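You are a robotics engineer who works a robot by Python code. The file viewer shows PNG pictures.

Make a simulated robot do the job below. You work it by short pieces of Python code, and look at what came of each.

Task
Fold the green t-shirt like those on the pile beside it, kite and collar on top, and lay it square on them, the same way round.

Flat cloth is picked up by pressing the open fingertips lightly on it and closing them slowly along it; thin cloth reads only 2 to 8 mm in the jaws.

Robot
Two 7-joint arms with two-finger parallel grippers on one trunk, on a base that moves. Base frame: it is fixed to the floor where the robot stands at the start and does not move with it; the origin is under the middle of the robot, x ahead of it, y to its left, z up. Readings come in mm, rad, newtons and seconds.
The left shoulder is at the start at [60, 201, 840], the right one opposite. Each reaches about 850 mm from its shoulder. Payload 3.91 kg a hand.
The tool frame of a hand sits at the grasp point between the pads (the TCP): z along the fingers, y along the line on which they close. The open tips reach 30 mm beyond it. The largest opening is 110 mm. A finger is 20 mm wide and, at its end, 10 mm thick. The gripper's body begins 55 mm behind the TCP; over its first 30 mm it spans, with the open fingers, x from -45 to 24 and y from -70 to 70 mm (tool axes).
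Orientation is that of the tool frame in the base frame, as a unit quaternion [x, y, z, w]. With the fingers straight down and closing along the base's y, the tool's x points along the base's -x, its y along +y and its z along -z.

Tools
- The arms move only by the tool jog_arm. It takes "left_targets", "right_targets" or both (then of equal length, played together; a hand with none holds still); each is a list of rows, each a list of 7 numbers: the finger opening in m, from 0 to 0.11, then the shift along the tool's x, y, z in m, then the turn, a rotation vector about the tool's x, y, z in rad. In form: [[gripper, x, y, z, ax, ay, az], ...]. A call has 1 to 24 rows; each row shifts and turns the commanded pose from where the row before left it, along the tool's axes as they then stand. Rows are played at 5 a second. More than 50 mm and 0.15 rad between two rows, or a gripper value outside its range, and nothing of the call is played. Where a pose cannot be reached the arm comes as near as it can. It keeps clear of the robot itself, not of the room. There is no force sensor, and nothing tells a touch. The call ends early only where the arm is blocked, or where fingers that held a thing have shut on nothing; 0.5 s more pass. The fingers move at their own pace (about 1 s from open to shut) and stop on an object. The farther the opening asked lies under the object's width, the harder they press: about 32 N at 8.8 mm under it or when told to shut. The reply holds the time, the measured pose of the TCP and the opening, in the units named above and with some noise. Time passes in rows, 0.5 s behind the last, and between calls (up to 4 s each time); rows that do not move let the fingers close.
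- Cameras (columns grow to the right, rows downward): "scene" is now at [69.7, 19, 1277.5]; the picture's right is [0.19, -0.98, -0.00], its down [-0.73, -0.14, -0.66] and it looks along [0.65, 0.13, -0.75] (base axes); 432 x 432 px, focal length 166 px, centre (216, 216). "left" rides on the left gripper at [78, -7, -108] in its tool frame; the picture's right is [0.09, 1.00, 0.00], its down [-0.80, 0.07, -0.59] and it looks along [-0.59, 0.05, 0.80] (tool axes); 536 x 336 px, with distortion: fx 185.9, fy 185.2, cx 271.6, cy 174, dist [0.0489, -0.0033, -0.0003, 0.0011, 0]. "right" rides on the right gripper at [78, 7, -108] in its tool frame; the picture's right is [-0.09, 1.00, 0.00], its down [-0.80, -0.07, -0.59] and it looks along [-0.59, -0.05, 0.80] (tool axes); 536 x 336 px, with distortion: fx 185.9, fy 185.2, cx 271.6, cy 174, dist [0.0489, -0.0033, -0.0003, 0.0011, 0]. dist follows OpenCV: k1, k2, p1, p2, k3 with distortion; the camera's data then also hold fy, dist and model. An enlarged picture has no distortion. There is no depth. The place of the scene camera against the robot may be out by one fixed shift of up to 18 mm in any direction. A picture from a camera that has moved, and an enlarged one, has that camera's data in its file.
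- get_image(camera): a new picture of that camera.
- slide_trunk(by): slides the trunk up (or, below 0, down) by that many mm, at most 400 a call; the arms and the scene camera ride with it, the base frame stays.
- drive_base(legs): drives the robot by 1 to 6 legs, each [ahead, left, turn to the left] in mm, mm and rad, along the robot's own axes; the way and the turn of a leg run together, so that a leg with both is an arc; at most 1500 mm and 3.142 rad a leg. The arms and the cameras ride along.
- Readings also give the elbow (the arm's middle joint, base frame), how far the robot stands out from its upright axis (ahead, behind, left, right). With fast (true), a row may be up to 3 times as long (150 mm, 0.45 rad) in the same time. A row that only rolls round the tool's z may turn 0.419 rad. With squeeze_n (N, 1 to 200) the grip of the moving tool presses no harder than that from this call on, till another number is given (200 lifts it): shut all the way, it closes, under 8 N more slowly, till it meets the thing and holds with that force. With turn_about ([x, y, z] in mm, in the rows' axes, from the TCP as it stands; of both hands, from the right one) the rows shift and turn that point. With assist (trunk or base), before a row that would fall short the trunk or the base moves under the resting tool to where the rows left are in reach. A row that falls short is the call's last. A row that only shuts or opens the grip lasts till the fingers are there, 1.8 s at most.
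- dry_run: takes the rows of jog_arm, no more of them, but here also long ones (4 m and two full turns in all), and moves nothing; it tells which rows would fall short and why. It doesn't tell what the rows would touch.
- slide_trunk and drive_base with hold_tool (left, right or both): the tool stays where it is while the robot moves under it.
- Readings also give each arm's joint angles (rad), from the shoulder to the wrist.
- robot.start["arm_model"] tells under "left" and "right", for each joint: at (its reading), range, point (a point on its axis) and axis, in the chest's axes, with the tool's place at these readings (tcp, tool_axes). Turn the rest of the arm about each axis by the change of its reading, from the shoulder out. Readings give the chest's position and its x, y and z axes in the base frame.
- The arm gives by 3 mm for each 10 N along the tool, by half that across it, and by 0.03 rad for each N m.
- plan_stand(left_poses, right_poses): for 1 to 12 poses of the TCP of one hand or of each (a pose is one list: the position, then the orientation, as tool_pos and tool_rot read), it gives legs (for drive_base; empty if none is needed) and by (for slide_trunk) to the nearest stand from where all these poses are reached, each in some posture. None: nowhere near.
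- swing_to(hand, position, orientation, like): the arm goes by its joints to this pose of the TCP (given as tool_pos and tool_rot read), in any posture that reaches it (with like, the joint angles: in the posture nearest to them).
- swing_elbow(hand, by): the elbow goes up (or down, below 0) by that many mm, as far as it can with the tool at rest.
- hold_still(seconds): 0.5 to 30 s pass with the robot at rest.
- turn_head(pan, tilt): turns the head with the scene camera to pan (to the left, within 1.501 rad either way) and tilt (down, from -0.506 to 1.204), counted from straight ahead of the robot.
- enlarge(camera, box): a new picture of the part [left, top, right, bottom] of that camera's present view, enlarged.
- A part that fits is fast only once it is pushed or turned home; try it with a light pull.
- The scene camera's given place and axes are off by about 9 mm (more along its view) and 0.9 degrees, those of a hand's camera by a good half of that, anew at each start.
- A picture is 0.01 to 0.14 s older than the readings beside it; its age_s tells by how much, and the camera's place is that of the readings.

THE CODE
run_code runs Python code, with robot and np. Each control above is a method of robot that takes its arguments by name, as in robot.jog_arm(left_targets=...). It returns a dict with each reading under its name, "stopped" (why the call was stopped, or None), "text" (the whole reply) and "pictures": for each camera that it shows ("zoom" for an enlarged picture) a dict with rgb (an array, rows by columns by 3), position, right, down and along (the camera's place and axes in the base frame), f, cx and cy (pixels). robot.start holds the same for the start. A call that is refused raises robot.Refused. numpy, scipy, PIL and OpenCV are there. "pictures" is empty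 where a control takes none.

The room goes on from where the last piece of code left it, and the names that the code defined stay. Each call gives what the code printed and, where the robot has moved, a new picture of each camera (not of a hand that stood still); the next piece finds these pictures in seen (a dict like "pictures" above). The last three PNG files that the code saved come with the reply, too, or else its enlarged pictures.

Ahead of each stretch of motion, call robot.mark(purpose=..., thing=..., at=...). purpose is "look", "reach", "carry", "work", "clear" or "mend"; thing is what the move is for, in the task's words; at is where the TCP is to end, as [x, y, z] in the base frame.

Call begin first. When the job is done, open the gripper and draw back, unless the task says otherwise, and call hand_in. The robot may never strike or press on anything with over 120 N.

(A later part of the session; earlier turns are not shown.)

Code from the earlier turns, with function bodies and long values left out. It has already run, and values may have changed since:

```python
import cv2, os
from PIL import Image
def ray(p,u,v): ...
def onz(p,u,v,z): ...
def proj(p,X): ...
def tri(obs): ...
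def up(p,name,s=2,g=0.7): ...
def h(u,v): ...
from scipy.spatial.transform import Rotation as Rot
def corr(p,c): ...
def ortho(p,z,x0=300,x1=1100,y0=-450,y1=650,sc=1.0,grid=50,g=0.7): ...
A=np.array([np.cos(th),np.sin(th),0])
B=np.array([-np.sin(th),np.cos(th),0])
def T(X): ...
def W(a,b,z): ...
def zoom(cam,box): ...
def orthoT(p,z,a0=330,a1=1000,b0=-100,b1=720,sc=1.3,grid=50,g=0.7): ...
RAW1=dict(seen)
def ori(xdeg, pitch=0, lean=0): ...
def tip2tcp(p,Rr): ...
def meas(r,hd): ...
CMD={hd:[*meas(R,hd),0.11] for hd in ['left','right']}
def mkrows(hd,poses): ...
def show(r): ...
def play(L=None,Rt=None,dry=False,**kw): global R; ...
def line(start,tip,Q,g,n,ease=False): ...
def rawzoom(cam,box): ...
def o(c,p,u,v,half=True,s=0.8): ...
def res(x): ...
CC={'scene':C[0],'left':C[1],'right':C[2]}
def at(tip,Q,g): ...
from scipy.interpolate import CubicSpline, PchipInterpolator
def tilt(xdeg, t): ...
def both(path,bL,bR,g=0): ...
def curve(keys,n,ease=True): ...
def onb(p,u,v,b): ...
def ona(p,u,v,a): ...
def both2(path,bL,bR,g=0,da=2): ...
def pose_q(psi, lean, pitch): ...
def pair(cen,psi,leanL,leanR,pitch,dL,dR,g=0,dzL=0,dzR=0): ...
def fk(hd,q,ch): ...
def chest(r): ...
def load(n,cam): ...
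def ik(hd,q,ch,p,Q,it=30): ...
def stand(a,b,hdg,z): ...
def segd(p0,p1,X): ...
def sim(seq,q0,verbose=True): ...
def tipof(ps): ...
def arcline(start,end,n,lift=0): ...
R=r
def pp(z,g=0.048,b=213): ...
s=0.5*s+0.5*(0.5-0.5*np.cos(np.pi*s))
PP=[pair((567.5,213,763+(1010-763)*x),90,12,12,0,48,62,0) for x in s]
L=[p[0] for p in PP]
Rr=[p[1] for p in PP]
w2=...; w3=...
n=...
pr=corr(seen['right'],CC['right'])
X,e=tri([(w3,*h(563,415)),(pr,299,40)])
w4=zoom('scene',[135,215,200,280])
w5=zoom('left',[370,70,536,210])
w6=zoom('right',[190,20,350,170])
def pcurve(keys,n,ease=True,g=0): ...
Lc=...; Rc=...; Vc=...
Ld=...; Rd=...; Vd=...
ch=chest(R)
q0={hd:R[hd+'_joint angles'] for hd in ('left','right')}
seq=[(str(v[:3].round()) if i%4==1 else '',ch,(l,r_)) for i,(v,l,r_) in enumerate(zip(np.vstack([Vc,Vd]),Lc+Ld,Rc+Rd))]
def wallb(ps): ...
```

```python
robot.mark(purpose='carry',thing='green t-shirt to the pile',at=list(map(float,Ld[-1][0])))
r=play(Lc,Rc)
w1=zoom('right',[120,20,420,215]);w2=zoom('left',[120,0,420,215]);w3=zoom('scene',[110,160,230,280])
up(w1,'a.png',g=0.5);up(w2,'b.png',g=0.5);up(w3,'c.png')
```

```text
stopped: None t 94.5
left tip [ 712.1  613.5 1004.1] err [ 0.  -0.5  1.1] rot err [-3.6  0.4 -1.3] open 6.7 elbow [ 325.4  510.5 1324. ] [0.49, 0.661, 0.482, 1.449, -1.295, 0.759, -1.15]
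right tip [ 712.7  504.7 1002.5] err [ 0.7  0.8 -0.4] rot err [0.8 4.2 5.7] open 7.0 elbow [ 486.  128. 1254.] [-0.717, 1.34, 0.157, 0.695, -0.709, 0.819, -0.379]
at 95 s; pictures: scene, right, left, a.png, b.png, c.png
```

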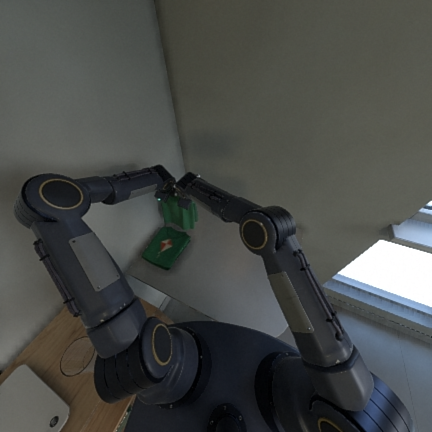

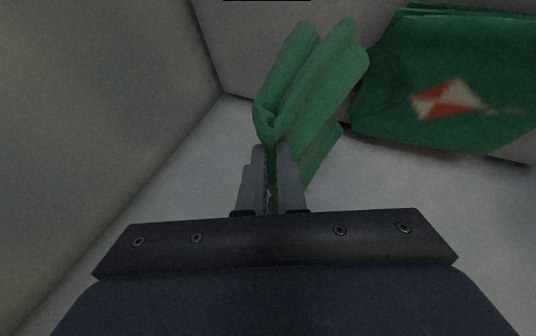

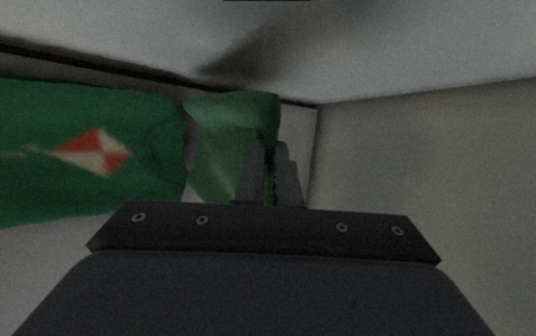

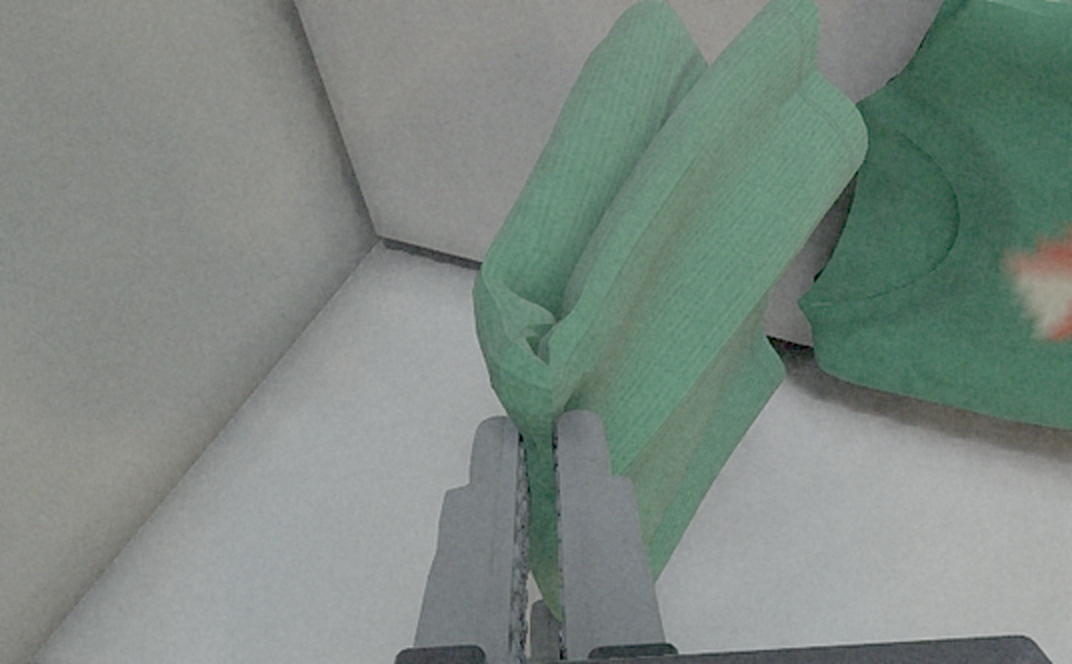

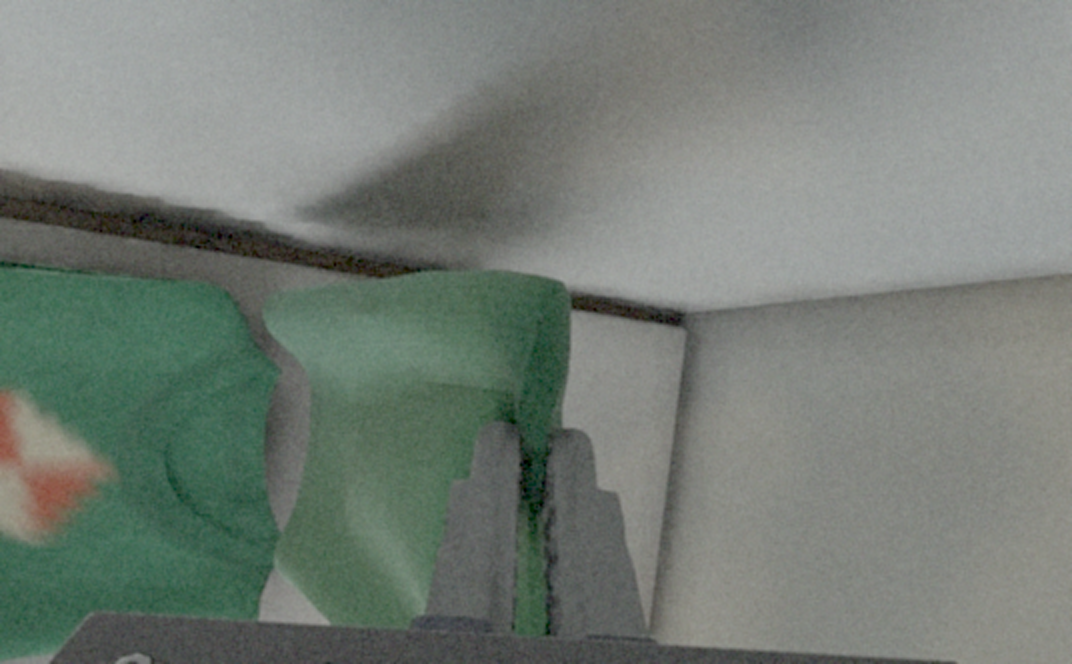

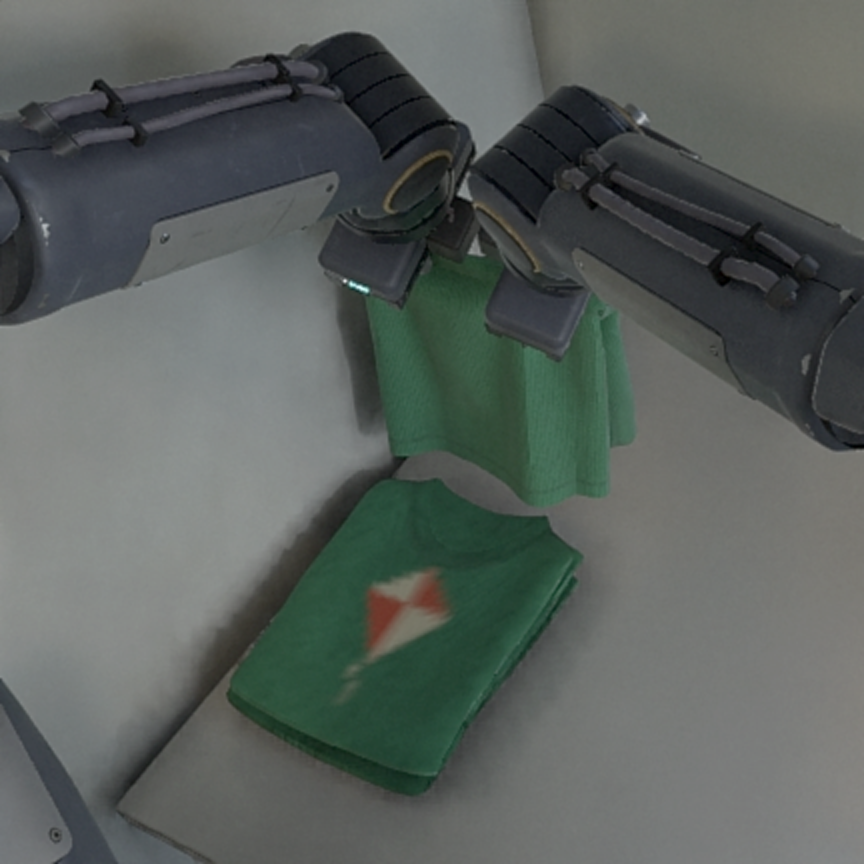

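```python
for n,ob in {'hem L':[(w3,*h(393,456)),(w2,*h(266,312)),(w1,*h(783,374))],'bulge':[(w3,*h(535,504)),(w1,*h(866,140)),(w2,*h(276,556))],
 'pile neckL':[(w3,*h(437,479)),(w2,*h(280,370)),(w1,*h(799,303))],'pile neckR':[(w3,*h(546,517)),(w1,*h(858,103))],'pile kite':[(w3,*h(405,603)),(w2,*h(20,466))],
 'pile farL':[(w3,*h(378,482)),(w2,*h(222,287)),(w1,*h(820,368))]}.items():
    X,e=tri(ob);print(n,T(X),e)
pr=corr(seen['right'],CC['right'])
X,e=tri([(w3,*h(607,495)),(pr,352,18)]);print('hem R',T(X),e)
X,e=tri([(w3,*h(632,442)),(pr,308,22)]);print('collar R',T(X),e)
X,e=tri([(w2,*h(686,313)),(w1,*h(381,243))]);print('wall corner',T(X),e)
print(T(onz(w2,*h(0,220),761)),T(onz(w2,*h(380,277),761)),T(onz(w2,*h(685,324),761)))
```

```text
hem L [664.3 657.6 816.1] [4.0, 2.6, 2.8]
bulge [667.2 531.9 813.2] [1.9, 1.9, 1.0]
pile neckL [671.5 629.7 792. ] [2.0, 1.6, 0.4]
pile neckR [675.1 531.4 788.6] [1.0, 1.0]
pile kite [562.  578.9 799.7] [1.9, 1.9]
pile farL [647.3 667.4 795.9] [2.7, 1.8, 2.1]
hem R [699.1 487.7 812.4] [0.2, 0.2]
collar R [747.  491.3 821.7] [0.1, 0.1]
wall corner [985.4 700.3 752.4] [0.9, 0.9]
[559.6 684.9 761. ] [732.6 687.5 761. ] [977.  690.3 761. ]
at 95 s; pictures: none, as the robot has not moved
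```

```python
Ld,Rd,Vd=pcurve([(712,566,1003,0,23,24,27),(702,568,983,0,23,24,27),(670,570,977,0,23,24,27),(630,571,967,0,23,24,27),(595,572,945,0,23,24,27)],11)
print(Vd[:,:3])
if play(Ld,Rd,dry=True):
    robot.mark(purpose='carry',thing='green t-shirt onto the pile',at=list(map(float,pair((466,573,813),0,23,24,28,48,62)[0][0])))
    r=play(Ld,Rd)
    w1=zoom('right',[120,20,420,215]);w2=zoom('left',[120,0,420,215]);w3=zoom('scene',[110,180,220,290])
    up(w1,'a.png',g=0.5);up(w2,'b.png',g=0.5);up(w3,'c.png')
```

```text
[[710.  566.7 995.3]
 [705.4 567.5 986.1]
 [696.9 568.5 981.2]
 [681.6 569.5 978.8]
 [664.7 570.2 975.9]
 [648.1 570.6 972.3]
 [632.6 570.9 967.9]
 [619.3 571.3 962.1]
 [608.4 571.6 955.5]
 [600.3 571.8 949.4]
 [595.  572.  945. ]]
dry: every row is in reach
stopped: None t 97.9
left tip [594.6 620.3 946.5] err [-0.6  0.3  1.4] rot err [-5.4  1.7  0.3] open 6.7 elbow [ 267.1  505.9 1354. ] [0.656, 0.489, 0.361, 1.873, -1.609, 0.473, -0.813]
right tip [595.3 511.1 944.1] err [ 0.2  1.2 -0.9] rot err [3.6 3.3 4. ] open 7.0 elbow [ 423.7  149.4 1286. ] [-0.935, 1.285, -0.012, 1.079, -0.785, 0.597, 0.037]
at 98 s; pictures: scene, right, left, a.png, b.png, c.png
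```

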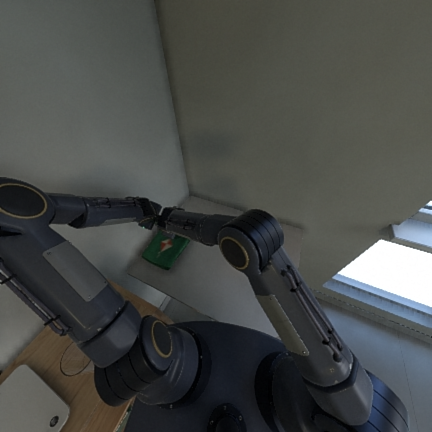

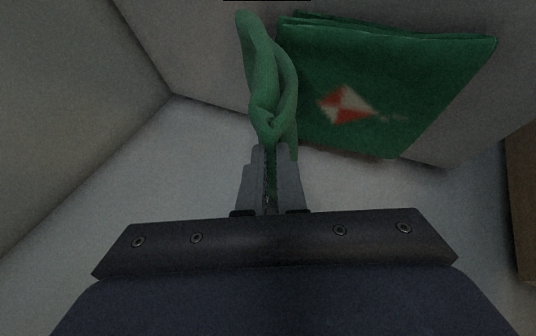

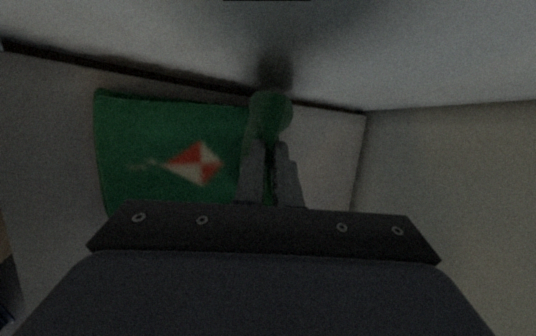

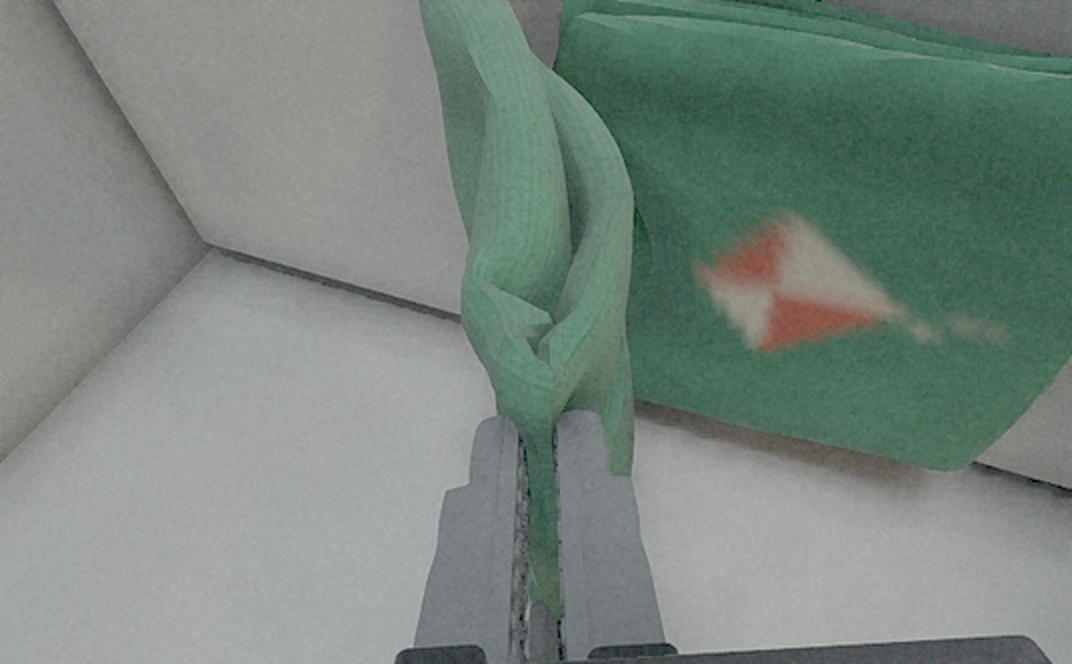

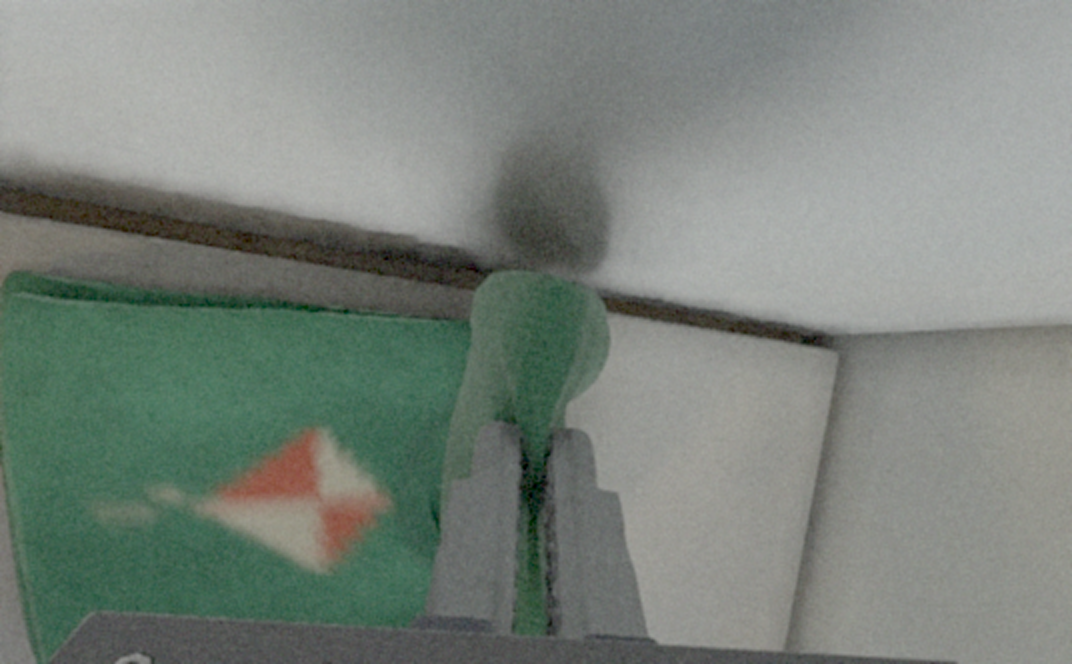

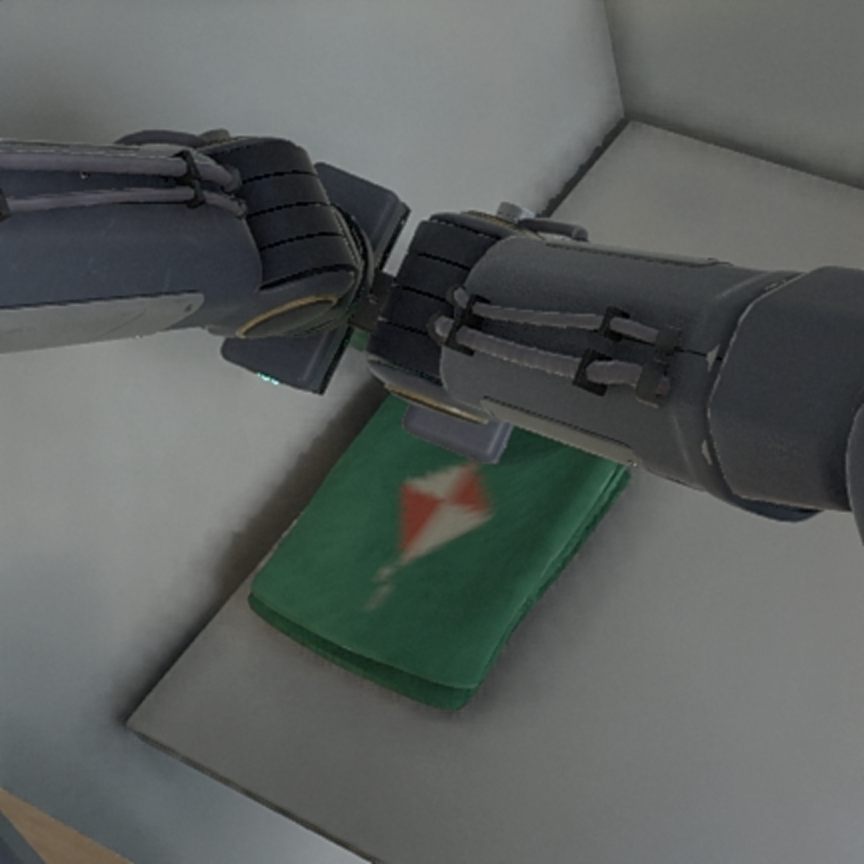

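```python
sc=[load('000','scene')]
last=sorted(f for f in os.listdir('pics') if f.endswith('scene.png'));print(last[-9:])
ps=corr(RAW1['scene'],CC['scene'])
for f in last[-9:]:
    p=load(f[:3],'scene')
    if p['position'][2]>1520: break
X,e=tri([(sc[0],52.5,136.5),(p,60,272)]);print('cap',T(X),e,f)
CAP=T(X)
def elbow_to(hd,q,ch,ps,dphi,steps=40):
    q=np.array(q,float)
    for _ in range(steps):
        x,X,pts,axs=fk(hd,q,ch);J=np.vstack([np.cross(axs,(x-pts)/1000).T,axs.T]);nv=np.linalg.svd(J)[2][-1]
        ax=pts[5]-pts[1];ax/=np.linalg.norm(ax);rv=pts[3]-pts[1];rv-=ax*(rv@ax)
        de=sum(np.cross(axs[i],pts[3]-pts[i])*nv[i] for i in range(3));rate=de@np.cross(ax,rv)/(rv@rv)
        q=q+nv*dphi/steps/rate;q,e,pts=ik(hd,q,ch,ps[0],ps[1])
    return q,pts
ch=chest(R);q0={hd:R[hd+'_joint angles'] for hd in ('left','right')}
for pe in (28,20):
  Le,Re,Ve=pcurve([(595,572,945,0,23,24,27),(562,572,915,0,23,24,27),(527,573,875,0,23,24,(27+pe)/2),(492,573,836,0,23,24,pe),(466,573,814,0,23,24,pe)],14)
  for d in (0,10,20,30,40):
    q,pts=elbow_to('left',q0['left'],ch,CMD['left'],np.radians(d)) if d else (q0['left'],fk('left',q0['left'],ch)[2])
    print(pe,d,T(pts[3]),np.round(q,2))
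    sim([('end' if i==13 else '',ch,(l,r_)) for i,(l,r_) in enumerate(zip(Le,Re))],{'left':q,'right':q0['right']})
```

```text
['104_scene.png', '110_scene.png', '114_scene.png', '121_scene.png', '126_scene.png', '132_scene.png', '139_scene.png', '144_scene.png', '150_scene.png']
cap [ 237.1  602.4 1114. ] [0.5, 0.5] 114_scene.png
28 0 [ 267.2  508.6 1353.1] [ 0.7  0.5  0.4  1.9 -1.6  0.5 -0.8]
end: l e=0 el=[ 211.  585. 1271.] j4=2.14 j6=0.58 j7=-0.06 bot=70 shelf=112 | r e=0 el=[ 308.  212. 1233.] j4=1.22 j6=0.35 j7=0.55 bot=230 shelf=112 | 
28 10 [ 293.9  476.3 1369.3] [ 0.4  0.5 -0.   1.9 -1.5  0.3 -0.8]
end: l e=0 el=[ 238.  572. 1287.] j4=2.14 j6=0.54 j7=0.13 bot=87 shelf=112 | r e=0 el=[ 308.  212. 1233.] j4=1.22 j6=0.35 j7=0.55 bot=230 shelf=112 | 
28 20 [ 320.2  441.2 1380. ] [ 0.1  0.5 -0.4  1.9 -1.3  0.2 -0.9]
end: l e=0 el=[ 243.  569. 1290.] j4=2.14 j6=0.54 j7=0.17 bot=90 shelf=111 | r e=0 el=[ 308.  212. 1233.] j4=1.22 j6=0.35 j7=0.55 bot=230 shelf=112 | 
28 30 [ 346.2  407.4 1383. ] [-0.1  0.6 -0.7  1.9 -0.6  0.1 -1.5]
end: l e=0 el=[ 424.  442. 1299.] j4=2.14 j6=-0.66 j7=-1.62 bot=146 shelf=112 | r e=0 el=[ 308.  212. 1233.] j4=1.22 j6=0.35 j7=0.55 bot=230 shelf=112 | 
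28 40 [ 368.7  378.9 1380.1] [-0.3  0.6 -0.9  1.9  0.9  0.1 -3. ]
end: l e=0 el=[ 275.  552. 1303.] j4=2.14 j6=-0.51 j7=-2.74 bot=109 shelf=112 | r e=0 el=[ 308.  212. 1233.] j4=1.22 j6=0.35 j7=0.55 bot=230 shelf=112 | 
20 0 [ 267.2  508.6 1353.1] [ 0.7  0.5  0.4  1.9 -1.6  0.5 -0.8]
end: l e=0 el=[ 248.  567. 1291.] j4=2.10 j6=0.54 j7=-0.26 bot=104 shelf=133 | r e=0 el=[ 357.  202. 1240.] j4=1.21 j6=0.37 j7=0.39 bot=246 shelf=133 | 
20 10 [ 293.9  476.3 1369.3] [ 0.4  0.5 -0.   1.9 -1.5  0.3 -0.8]
end: l e=0 el=[ 276.  549. 1306.] j4=2.10 j6=0.47 j7=-0.07 bot=123 shelf=133 | r e=0 el=[ 357.  202. 1240.] j4=1.21 j6=0.37 j7=0.39 bot=246 shelf=133 | 
20 20 [ 320.2  441.2 1380. ] [ 0.1  0.5 -0.4  1.9 -1.3  0.2 -0.9]
end: l e=0 el=[ 293.  538. 1313.] j4=2.10 j6=0.43 j7=0.06 bot=133 shelf=133 | r e=0 el=[ 357.  202. 1240.] j4=1.21 j6=0.37 j7=0.39 bot=246 shelf=133 | 
20 30 [ 346.2  407.4 1383. ] [-0.1  0.6 -0.7  1.9 -0.6  0.1 -1.5]
end: l e=0 el=[ 428.  422. 1308.] j4=2.10 j6=-0.44 j7=-1.60 bot=171 shelf=133 | r e=0 el=[ 357.  202. 1240.] j4=1.21 j6=0.37 j7=0.39 bot=246 shelf=133 | 
20 40 [ 368.7  378.9 1380.1] [-0.3  0.6 -0.9  1.9  0.9  0.1 -3. ]
end: l e=0 el=[ 315.  522. 1320.] j4=2.10 j6=-0.39 j7=-2.88 bot=146 shelf=133 | r e=0 el=[ 357.  202. 1240.] j4=1.21 j6=0.37 j7=0.39 bot=246 shelf=133 |
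at 98 s; pictures: none, as the robot has not moved
```

```python
robot.mark(purpose='carry',thing='green t-shirt onto the pile',at=list(map(float,pair((466,573,813),0,23,24,22,48,62)[0][0])))
r=robot.swing_elbow(hand='left',by=20);R=r;show(r)
Le,Re,Ve=pcurve([(595,572,945,0,23,24,27),(562,572,915,0,23,24,25),(527,573,875,0,23,24,23),(495,573,838,0,23,24,22)],10)
ch=chest(R);q0={hd:R[hd+'_joint angles'] for hd in ('left','right')}
le,re_=pair((466,573,813),0,23,24,22,48,62)
sim([('seg' if i==9 else '',ch,(l,r_)) for i,(l,r_) in enumerate(zip(Le,Re))]+[('end',ch,(le,re_))],q0)
if play(Le,Re,dry=True) and not r['stopped']:
    r=play(Le,Re)
    w1=zoom('right',[120,0,420,215]);w2=zoom('left',[150,20,450,215]);w3=zoom('scene',[20,180,220,380])
    up(w1,'a.png',g=0.5);up(w2,'b.png',g=0.5);up(w3,'c.png')
```

```text
stopped: None t 99.4
left tip [594.5 620.4 946.4] err [-0.6  0.4  1.4] rot err [-3.6  0.4 -1.3] open 6.7 elbow [ 287.5  477.7 1370. ] [0.412, 0.466, 0.049, 1.871, -1.524, 0.347, -0.817]
right tip [595.3 510.7 944.7] err [ 0.2  0.8 -0.3] rot err [2.4 4.8 3.9] open 7.0 elbow [ 428.4  147.7 1285. ] [-0.92, 1.283, 0.017, 1.08, -0.826, 0.609, 0.054]
seg: l e=0 el=[ 280.  536. 1320.] j4=2.07 j6=0.43 j7=-0.14 bot=142 shelf=164 | r e=0 el=[ 376.  192. 1251.] j4=1.20 j6=0.41 j7=0.36 bot=261 shelf=163 | 
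end: l e=0 el=[ 263.  558. 1300.] j4=2.11 j6=0.50 j7=-0.04 bot=111 shelf=127 | r e=0 el=[ 349.  204. 1239.] j4=1.21 j6=0.37 j7=0.46 bot=242 shelf=127 | 
dry: every row is in reach
stopped: None t 102.0
left tip [495.1 621.5 839.9] err [0.1 0.4 1.9] rot err [-2.9  1.8  2.4] open 6.7 elbow [ 277.1  534.1 1323. ] [0.745, 0.607, 0.162, 2.073, -2.391, 0.433, -0.152]
right tip [495.  511.9 837.3] err [-0.1  1.1 -0.7] rot err [3.8 5.6 4.5] open 7.0 elbow [ 372.9  191.1 1251. ] [-1.096, 1.438, -0.089, 1.196, -0.833, 0.422, 0.36]
at 103 s; pictures: scene, right, left, a.png, b.png, c.png
```

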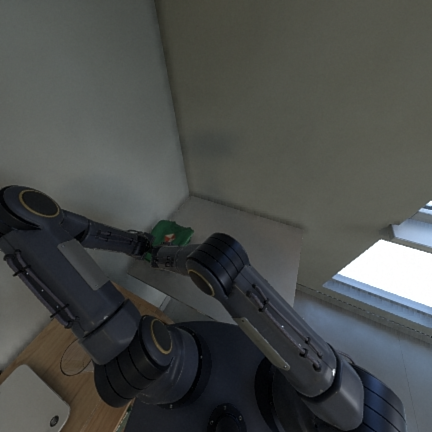

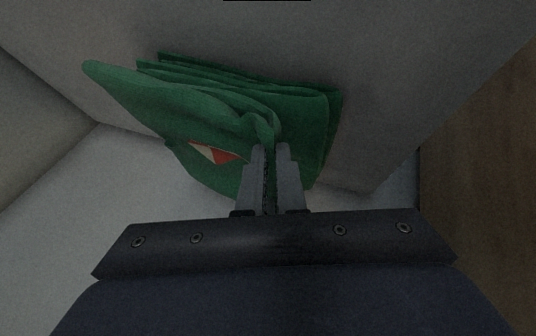

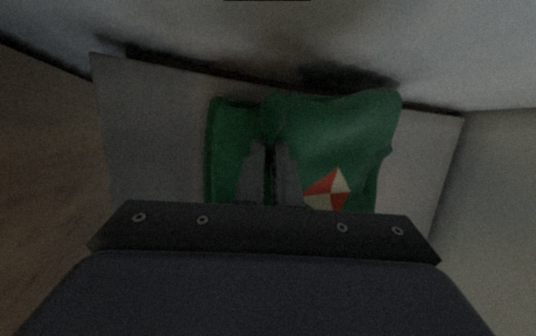

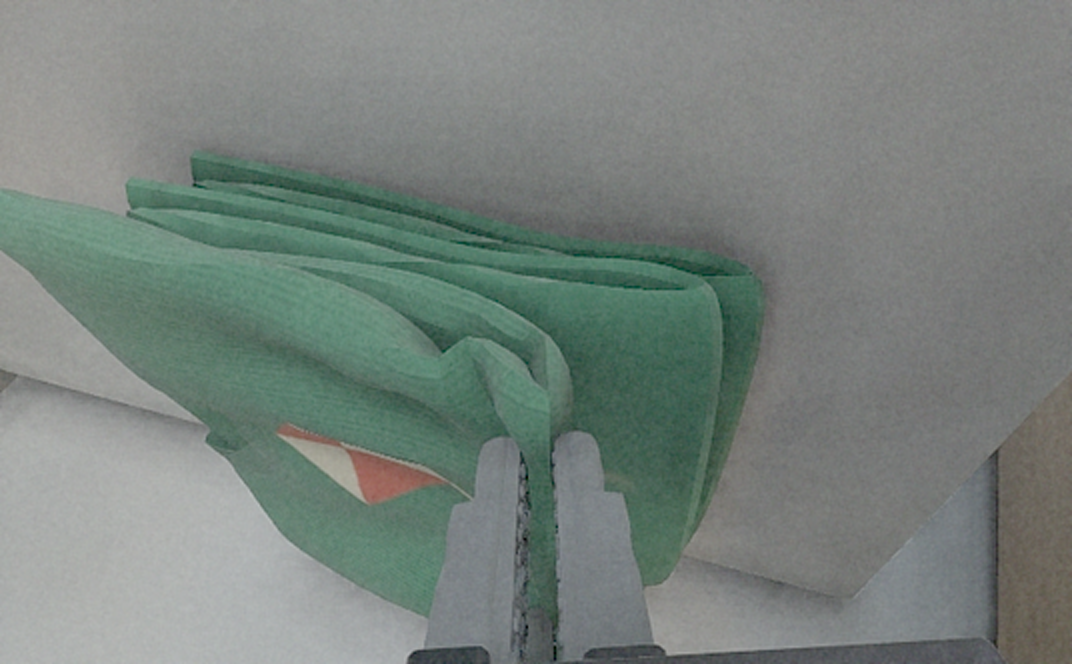

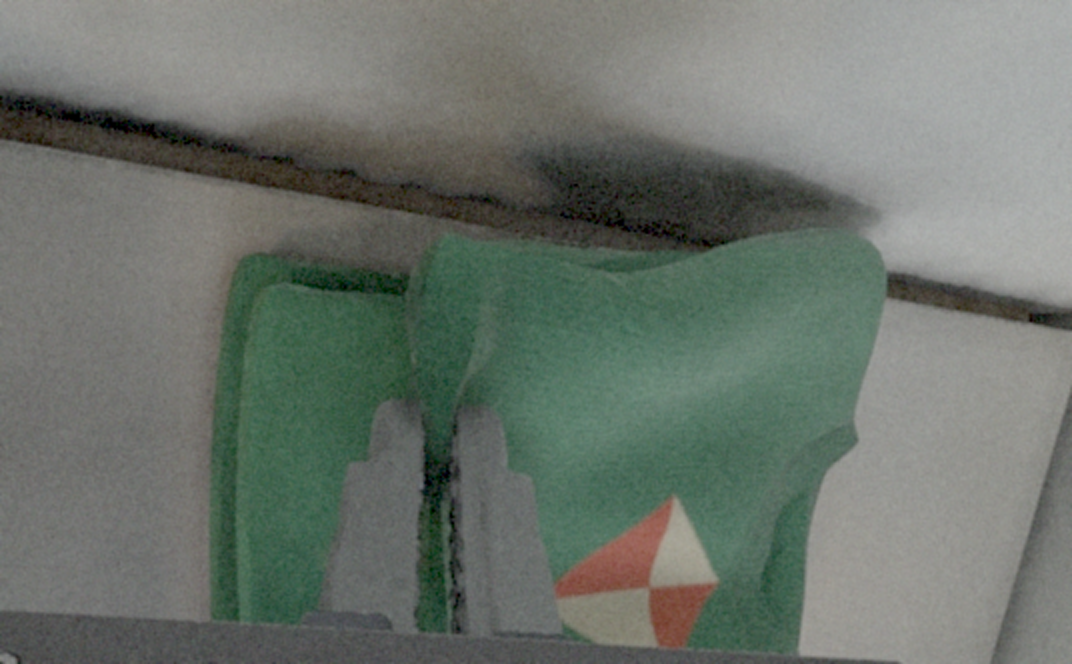

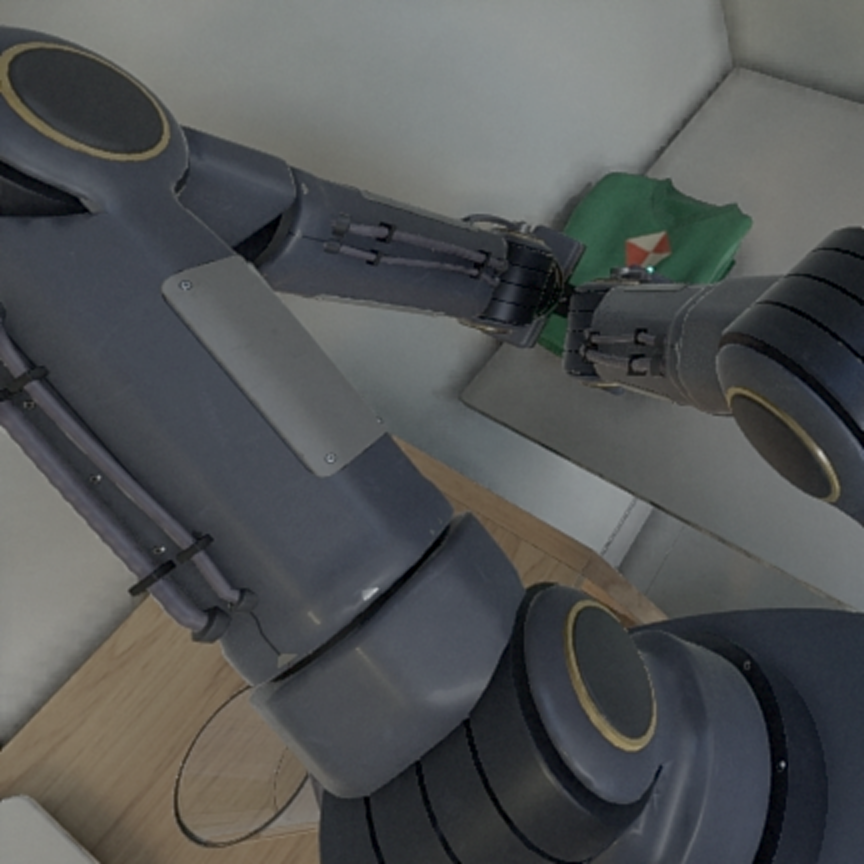

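```python
w4=zoom('scene',[140,212,200,272]);up(w4,'c.png')
w5=zoom('right',[60,30,260,180]);up(w5,'a.png',g=0.5)
X,e=tri([(w3,*h(648,249)),(w2,*h(650,587))]);print('kite',T(X),e)
X,e=tri([(w3,*h(669,179)),(w2,*h(857,439))]);print('neckL',T(X),e)
X,e=tri([(w3,*h(608,173)),(w2,*h(860,236))]);print('cornerL',T(X),e)
pr=corr(seen['right'],CC['right'])
X,e=tri([(w3,*h(751,220)),(pr,83,64)]);print('cornerR',T(X),e)
Image.fromarray(np.hstack([orthoT(p,815,420,740,440,720,sc=1.8,grid=20,g=0.5) for p in (w4,w2)])).save('b.png')
```

```text
kite [586.8 569.  824.9] [1.5, 1.5]
neckL [701.1 620.3 808.9] [0.0, 0.0]
cornerL [671.9 696.3 813.8] [1.9, 1.9]
cornerR [680.1 476.9 820.1] [2.8, 2.8]
at 105 s; pictures: c.png, a.png, b.png
```

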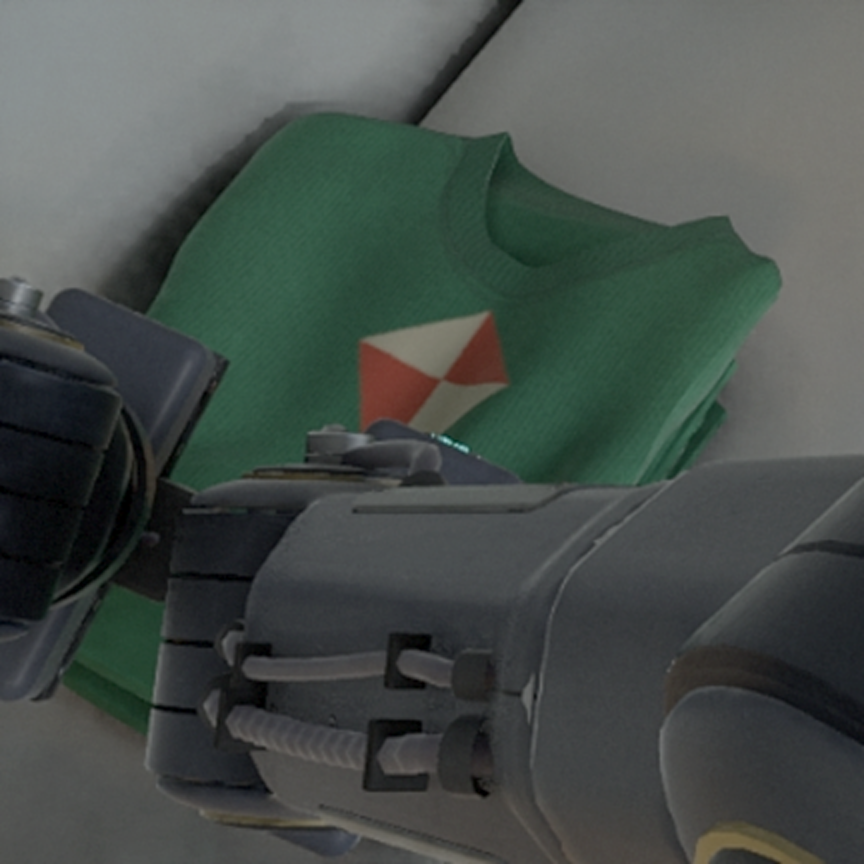

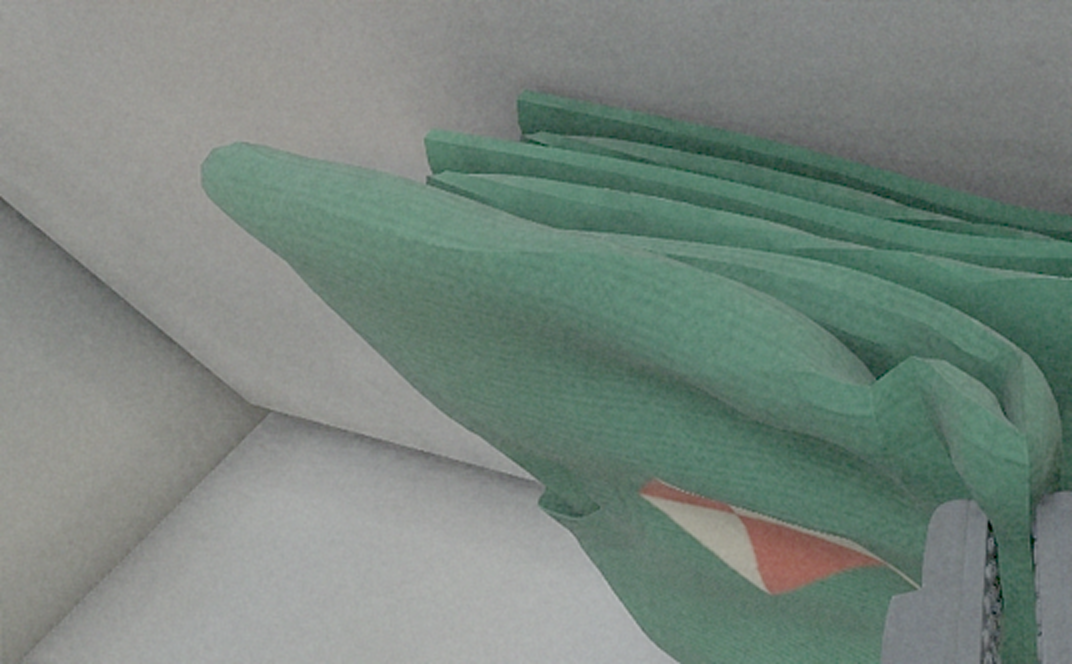

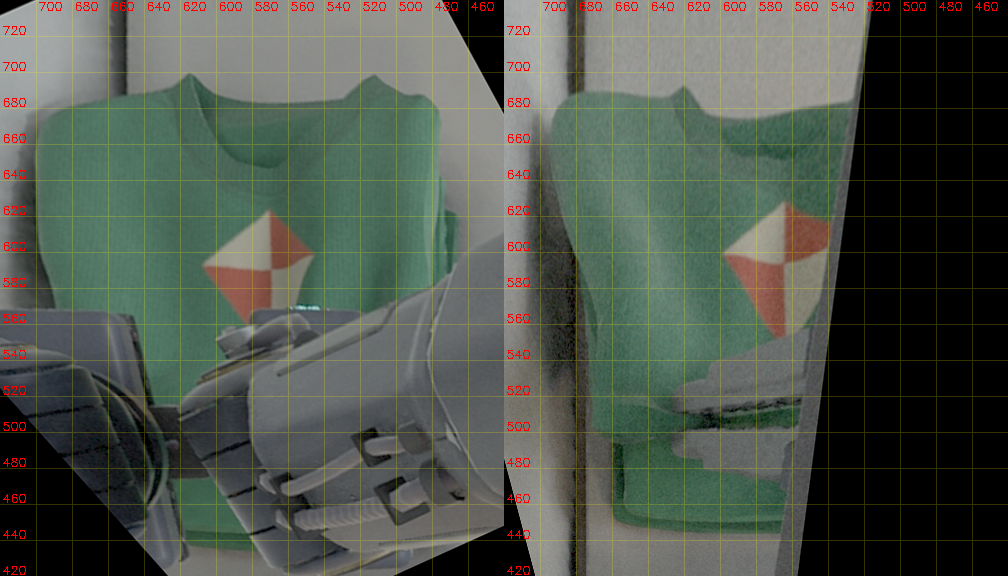

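```python
def pair2(cen,rho,relL,relR,pitch,g=0,dL=48,dR=62):
    Rp=Rot.from_rotvec(-B*np.radians(pitch));lv=(Rp*Rot.from_rotvec(A*np.radians(rho))).apply(B)
    QL=Rp*Rot.from_rotvec(A*np.radians(rho+relL))*ori(90);QR=Rp*Rot.from_rotvec(A*np.radians(rho+relR))*ori(-90);c=W(*cen)
    return (c+lv*dL-QL.apply([0,0,30]),QL,g),(c-lv*dR-QR.apply([0,0,30]),QR,g)
def pcurve2(keys,n,ease=True,g=0):
    K=np.array(keys,float);d=np.r_[0,np.cumsum(np.linalg.norm(np.diff(K[:,:3],axis=0),axis=1))];f=PchipInterpolator(d/d[-1],K)
    s=np.arange(1,n+1)/n
    if ease:s=0.4*s+0.6*(0.5-0.5*np.cos(np.pi*s))
    V=f(s);PP=[pair2(v[:3],*v[3:7],g) for v in V]
    return [p[0] for p in PP],[p[1] for p in PP],V
a_,b_=pair2((495,573,838),0,23,24,22);print(T(a_[0]-CMD['left'][0]),(a_[1].inv()*CMD['left'][1]).magnitude())
La,Ra,Va=pcurve2([(495,573,838,0,23,24,22),(545,567,905,2,17,24,23),(610,560,970,4.5,9,24,25),(670,555,1008,6.5,3,24,26),(710,554,1018,7,1,24,27)],16)
Lb,Rb,Vb=pcurve2([(710,554,1018,7,1,24,27),(702,554,983,7,1,24,27),(670,554,977,7,1,24,27),(630,554,967,7,1,24,27),(595,555,945,7,1,24,26),(562,557,915,6,2,24,25),(527,561,875,5,6,23,23),(495,567,838,3,11,22,22),(468,573,814,1,16,21,22)],22)
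print([round(wallb(l)) for l in La+Lb]);print(tipof(La[-1]),tipof(Ra[-1]))
ch=chest(R);q0={hd:R[hd+'_joint angles'] for hd in ('left','right')}
seq=[(str(v[:3].round()) if i%4==1 or i in(15,37) else '',ch,(l,r_)) for i,(v,l,r_) in enumerate(zip(np.vstack([Va,Vb]),La+Lb,Ra+Rb))]
sim(seq,q0);play(La,Ra,dry=True)
```

```text
[0. 0. 0.] 1.1943164844637269e-16
[657, 657, 659, 660, 662, 663, 666, 668, 671, 673, 675, 677, 678, 680, 680, 681, 681, 681, 681, 681, 681, 681, 681, 681, 681, 682, 683, 684, 684, 682, 680, 679, 678, 677, 677, 676, 675, 674]
[ 707.3  601.6 1023.2] [ 713.4  492.5 1011.3]
[507. 572. 856.]: l e=0 el=[ 282.  522. 1335.] j4=2.05 j6=0.37 j7=-0.24 bot=157 shelf=181 | r e=0 el=[ 384.  184. 1262.] j4=1.22 j6=0.42 j7=0.32 bot=270 shelf=180 | 
[553. 566. 915.]: l e=0 el=[ 287.  479. 1370.] j4=1.93 j6=0.24 j7=-1.08 bot=204 shelf=247 | r e=0 el=[ 418.  153. 1289.] j4=1.22 j6=0.46 j7=0.17 bot=311 shelf=244 | 
[622. 559. 980.]: l e=0 el=[ 269.  496. 1363.] j4=1.69 j6=0.52 j7=-1.57 bot=234 shelf=334 | r e=0 el=[ 460.  115. 1301.] j4=1.14 j6=0.53 j7=-0.06 bot=374 shelf=331 | 
[ 689.  554. 1014.]: l e=0 el=[ 299.  508. 1342.] j4=1.41 j6=0.72 j7=-1.68 bot=227 shelf=407 | r e=0 el=[ 497.   96. 1286.] j4=0.98 j6=0.60 j7=-0.29 bot=436 shelf=404 | 
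[ 710.  554. 1018.]: l e=0 el=[ 312.  511. 1332.] j4=1.33 j6=0.75 j7=-1.70 bot=222 shelf=413 | r e=0 el=[ 506.   95. 1276.] j4=0.91 j6=0.63 j7=-0.36 bot=453 shelf=424 | 
[708. 554. 997.]: l e=0 el=[ 316.  514. 1327.] j4=1.36 j6=0.70 j7=-1.68 bot=219 shelf=402 | r e=0 el=[ 507.   98. 1270.] j4=0.93 j6=0.58 j7=-0.33 bot=449 shelf=414 | 
[667. 554. 976.]: l e=0 el=[ 291.  514. 1339.] j4=1.53 j6=0.58 j7=-1.68 bot=221 shelf=369 | r e=0 el=[ 484.  108. 1286.] j4=1.09 j6=0.48 j7=-0.16 bot=413 shelf=368 | 
[598. 555. 947.]: l e=0 el=[ 255.  511. 1354.] j4=1.76 j6=0.43 j7=-1.72 bot=203 shelf=297 | r e=0 el=[ 436.  131. 1303.] j4=1.27 j6=0.35 j7=0.11 bot=360 shelf=294 | 
[541. 559. 891.]: l e=0 el=[ 259.  513. 1351.] j4=1.91 j6=0.24 j7=-1.64 bot=166 shelf=226 | r e=0 el=[ 395.  165. 1287.] j4=1.31 j6=0.29 j7=0.29 bot=314 shelf=223 | 
[498. 566. 841.]: l e=0 el=[ 336.  479. 1347.] j4=2.01 j6=-0.13 j7=-1.41 bot=165 shelf=170 | r e=0 el=[ 370.  191. 1257.] j4=1.25 j6=0.34 j7=0.37 bot=272 shelf=167 | 
[468. 573. 814.]: l e=0 el=[ 385.  463. 1322.] j4=2.06 j6=-0.37 j7=-1.53 bot=154 shelf=132 | r e=0 el=[ 352.  205. 1236.] j4=1.18 j6=0.43 j7=0.40 bot=237 shelf=129 | 
dry: every row is in reach
at 105 s; pictures: scene
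```

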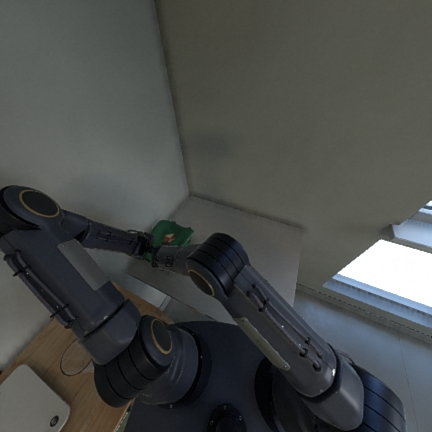

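```python
La,Ra,Va=pcurve2([(495,573,838,0,23,24,22),(545,566,905,2,17,24,23),(610,558,970,5,9,24,25),(670,552,1008,7,3,24,26),(708,551,1018,7.5,1,24,27)],16)
print(max(wallb(l) for l in La))
if play(La,Ra,dry=True):
    robot.mark(purpose='mend',thing='green t-shirt, left shoulder fold rolled out',at=list(map(float,La[-1][0])))
    r=play(La,Ra)
    w1=zoom('right',[150,0,420,215]);w2=zoom('left',[130,30,400,215]);w3=zoom('scene',[130,170,220,260])
    up(w1,'a.png',g=0.5);up(w2,'b.png',g=0.5);up(w3,'c.png')
```

```text
676.6041626983142
dry: every row is in reach
stopped: None t 108.3
left tip [ 704.9  598.6 1025.5] err [-0.2 -0.1  1.9] rot err [-1.2  3.6  3.8] open 6.3 elbow [ 309.2  502.3 1341. ] [0.49, 0.59, 0.387, 1.367, -0.684, 0.73, -1.688]
right tip [ 712.1  490.2 1009.3] err [ 0.3  0.9 -1.4] rot err [1.3 8.4 4.4] open 6.7 elbow [ 502.7   91.3 1282. ] [-0.635, 1.218, 0.204, 0.941, -0.761, 0.602, -0.344]
at 109 s; pictures: scene, right, left, a.png, b.png, c.png
```

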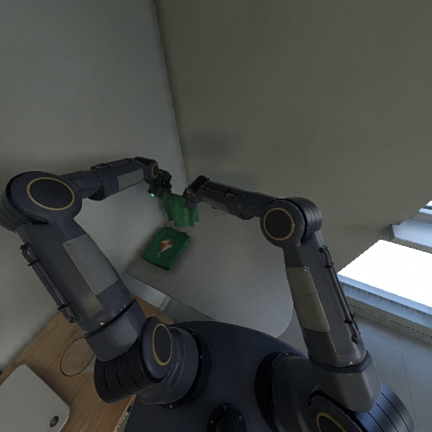

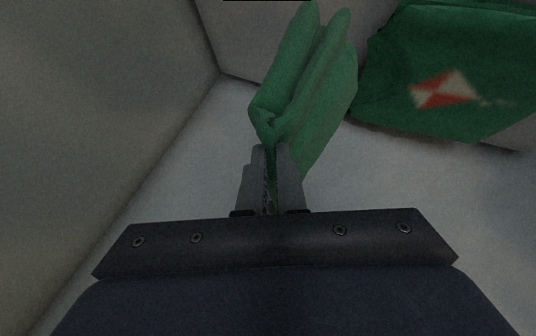

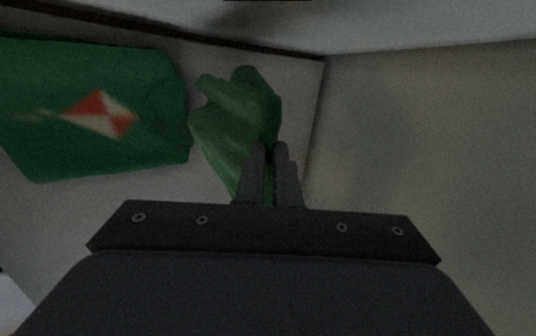

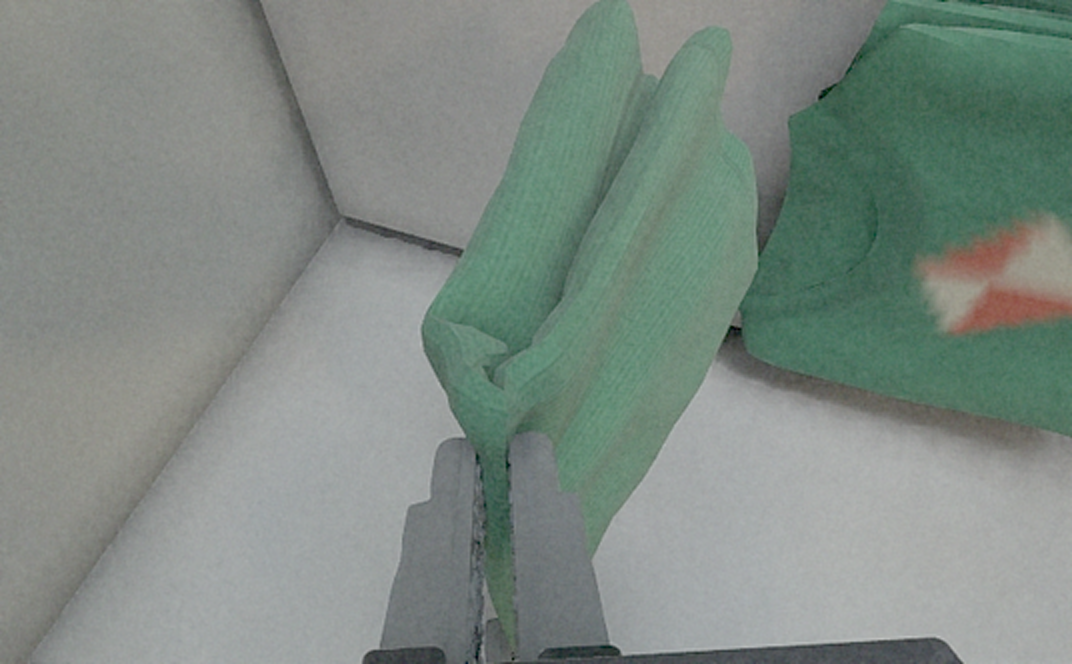

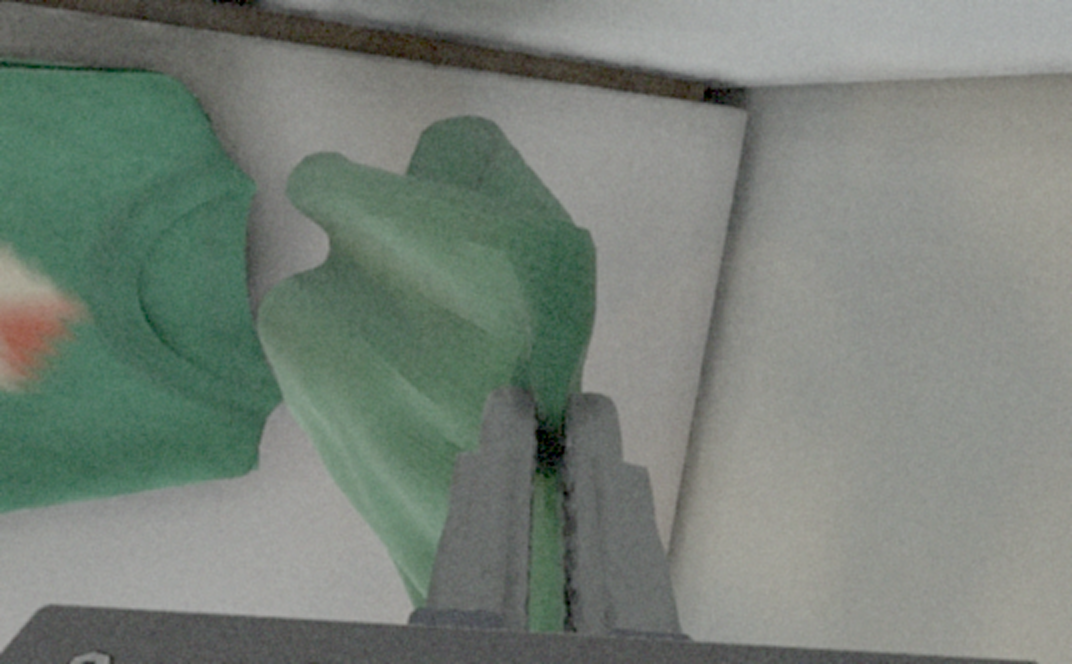

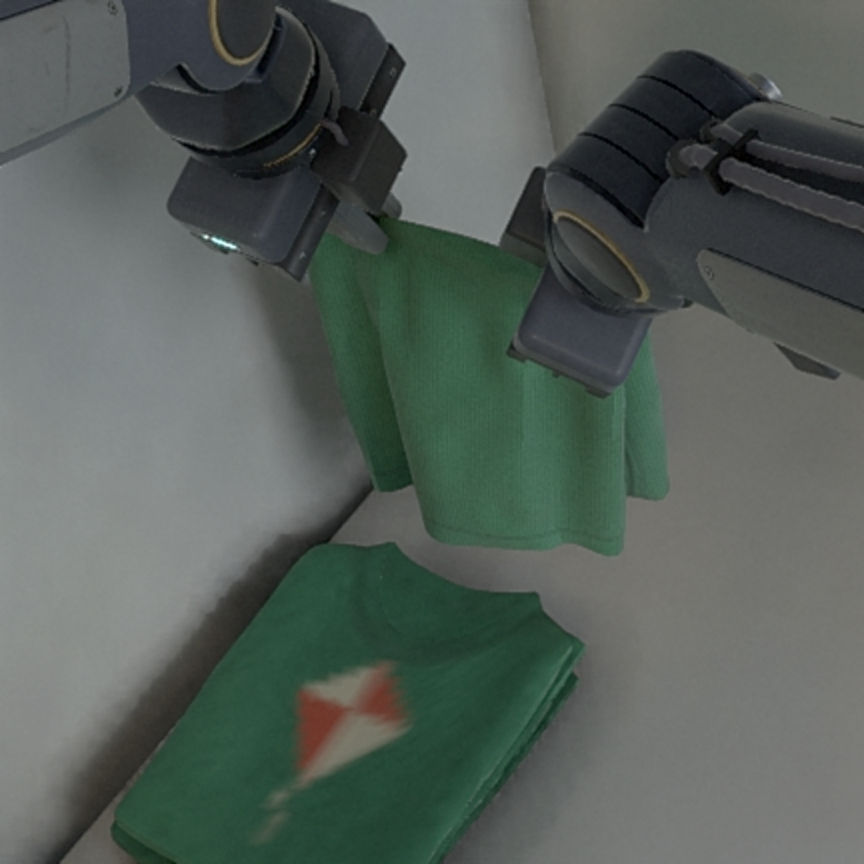

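```python
pr=corr(seen['right'],CC['right'])
for n,ob in {'hem L':[(w3,*h(380,491)),(w2,*h(305,158))],'bulge':[(w3,*h(432,540)),(w1,*h(757,265)),(w2,*h(260,320))],'hem R':[(w3,*h(620,554)),(w1,*h(720,28))],'collar R':[(w3,*h(665,497)),(pr,311,1)]}.items():
    X,e=tri(ob);print(n,T(X),e)
for z in (830,850,870): print(z,T(onz(w2,*h(470,116),z)))
old=load('144','left');up(old,'a.png',g=0.5)
w5=zoom('left',[180,45,310,160]);up(w5,'b.png',g=0.45)
```

```text
hem L [688.4 642.7 817. ] [2.1, 2.1]
bulge [663.1 579.3 827.6] [7.0, 4.9, 2.9]
hem R [711.4 494.4 804.6] [0.3, 0.3]
collar R [747.1 481.8 823.8] [0.4, 0.4]
830 [759.8 663.7 830. ]
850 [751.9 663.1 850. ]
870 [744.1 662.4 870. ]
at 109 s; pictures: a.png, b.png
```

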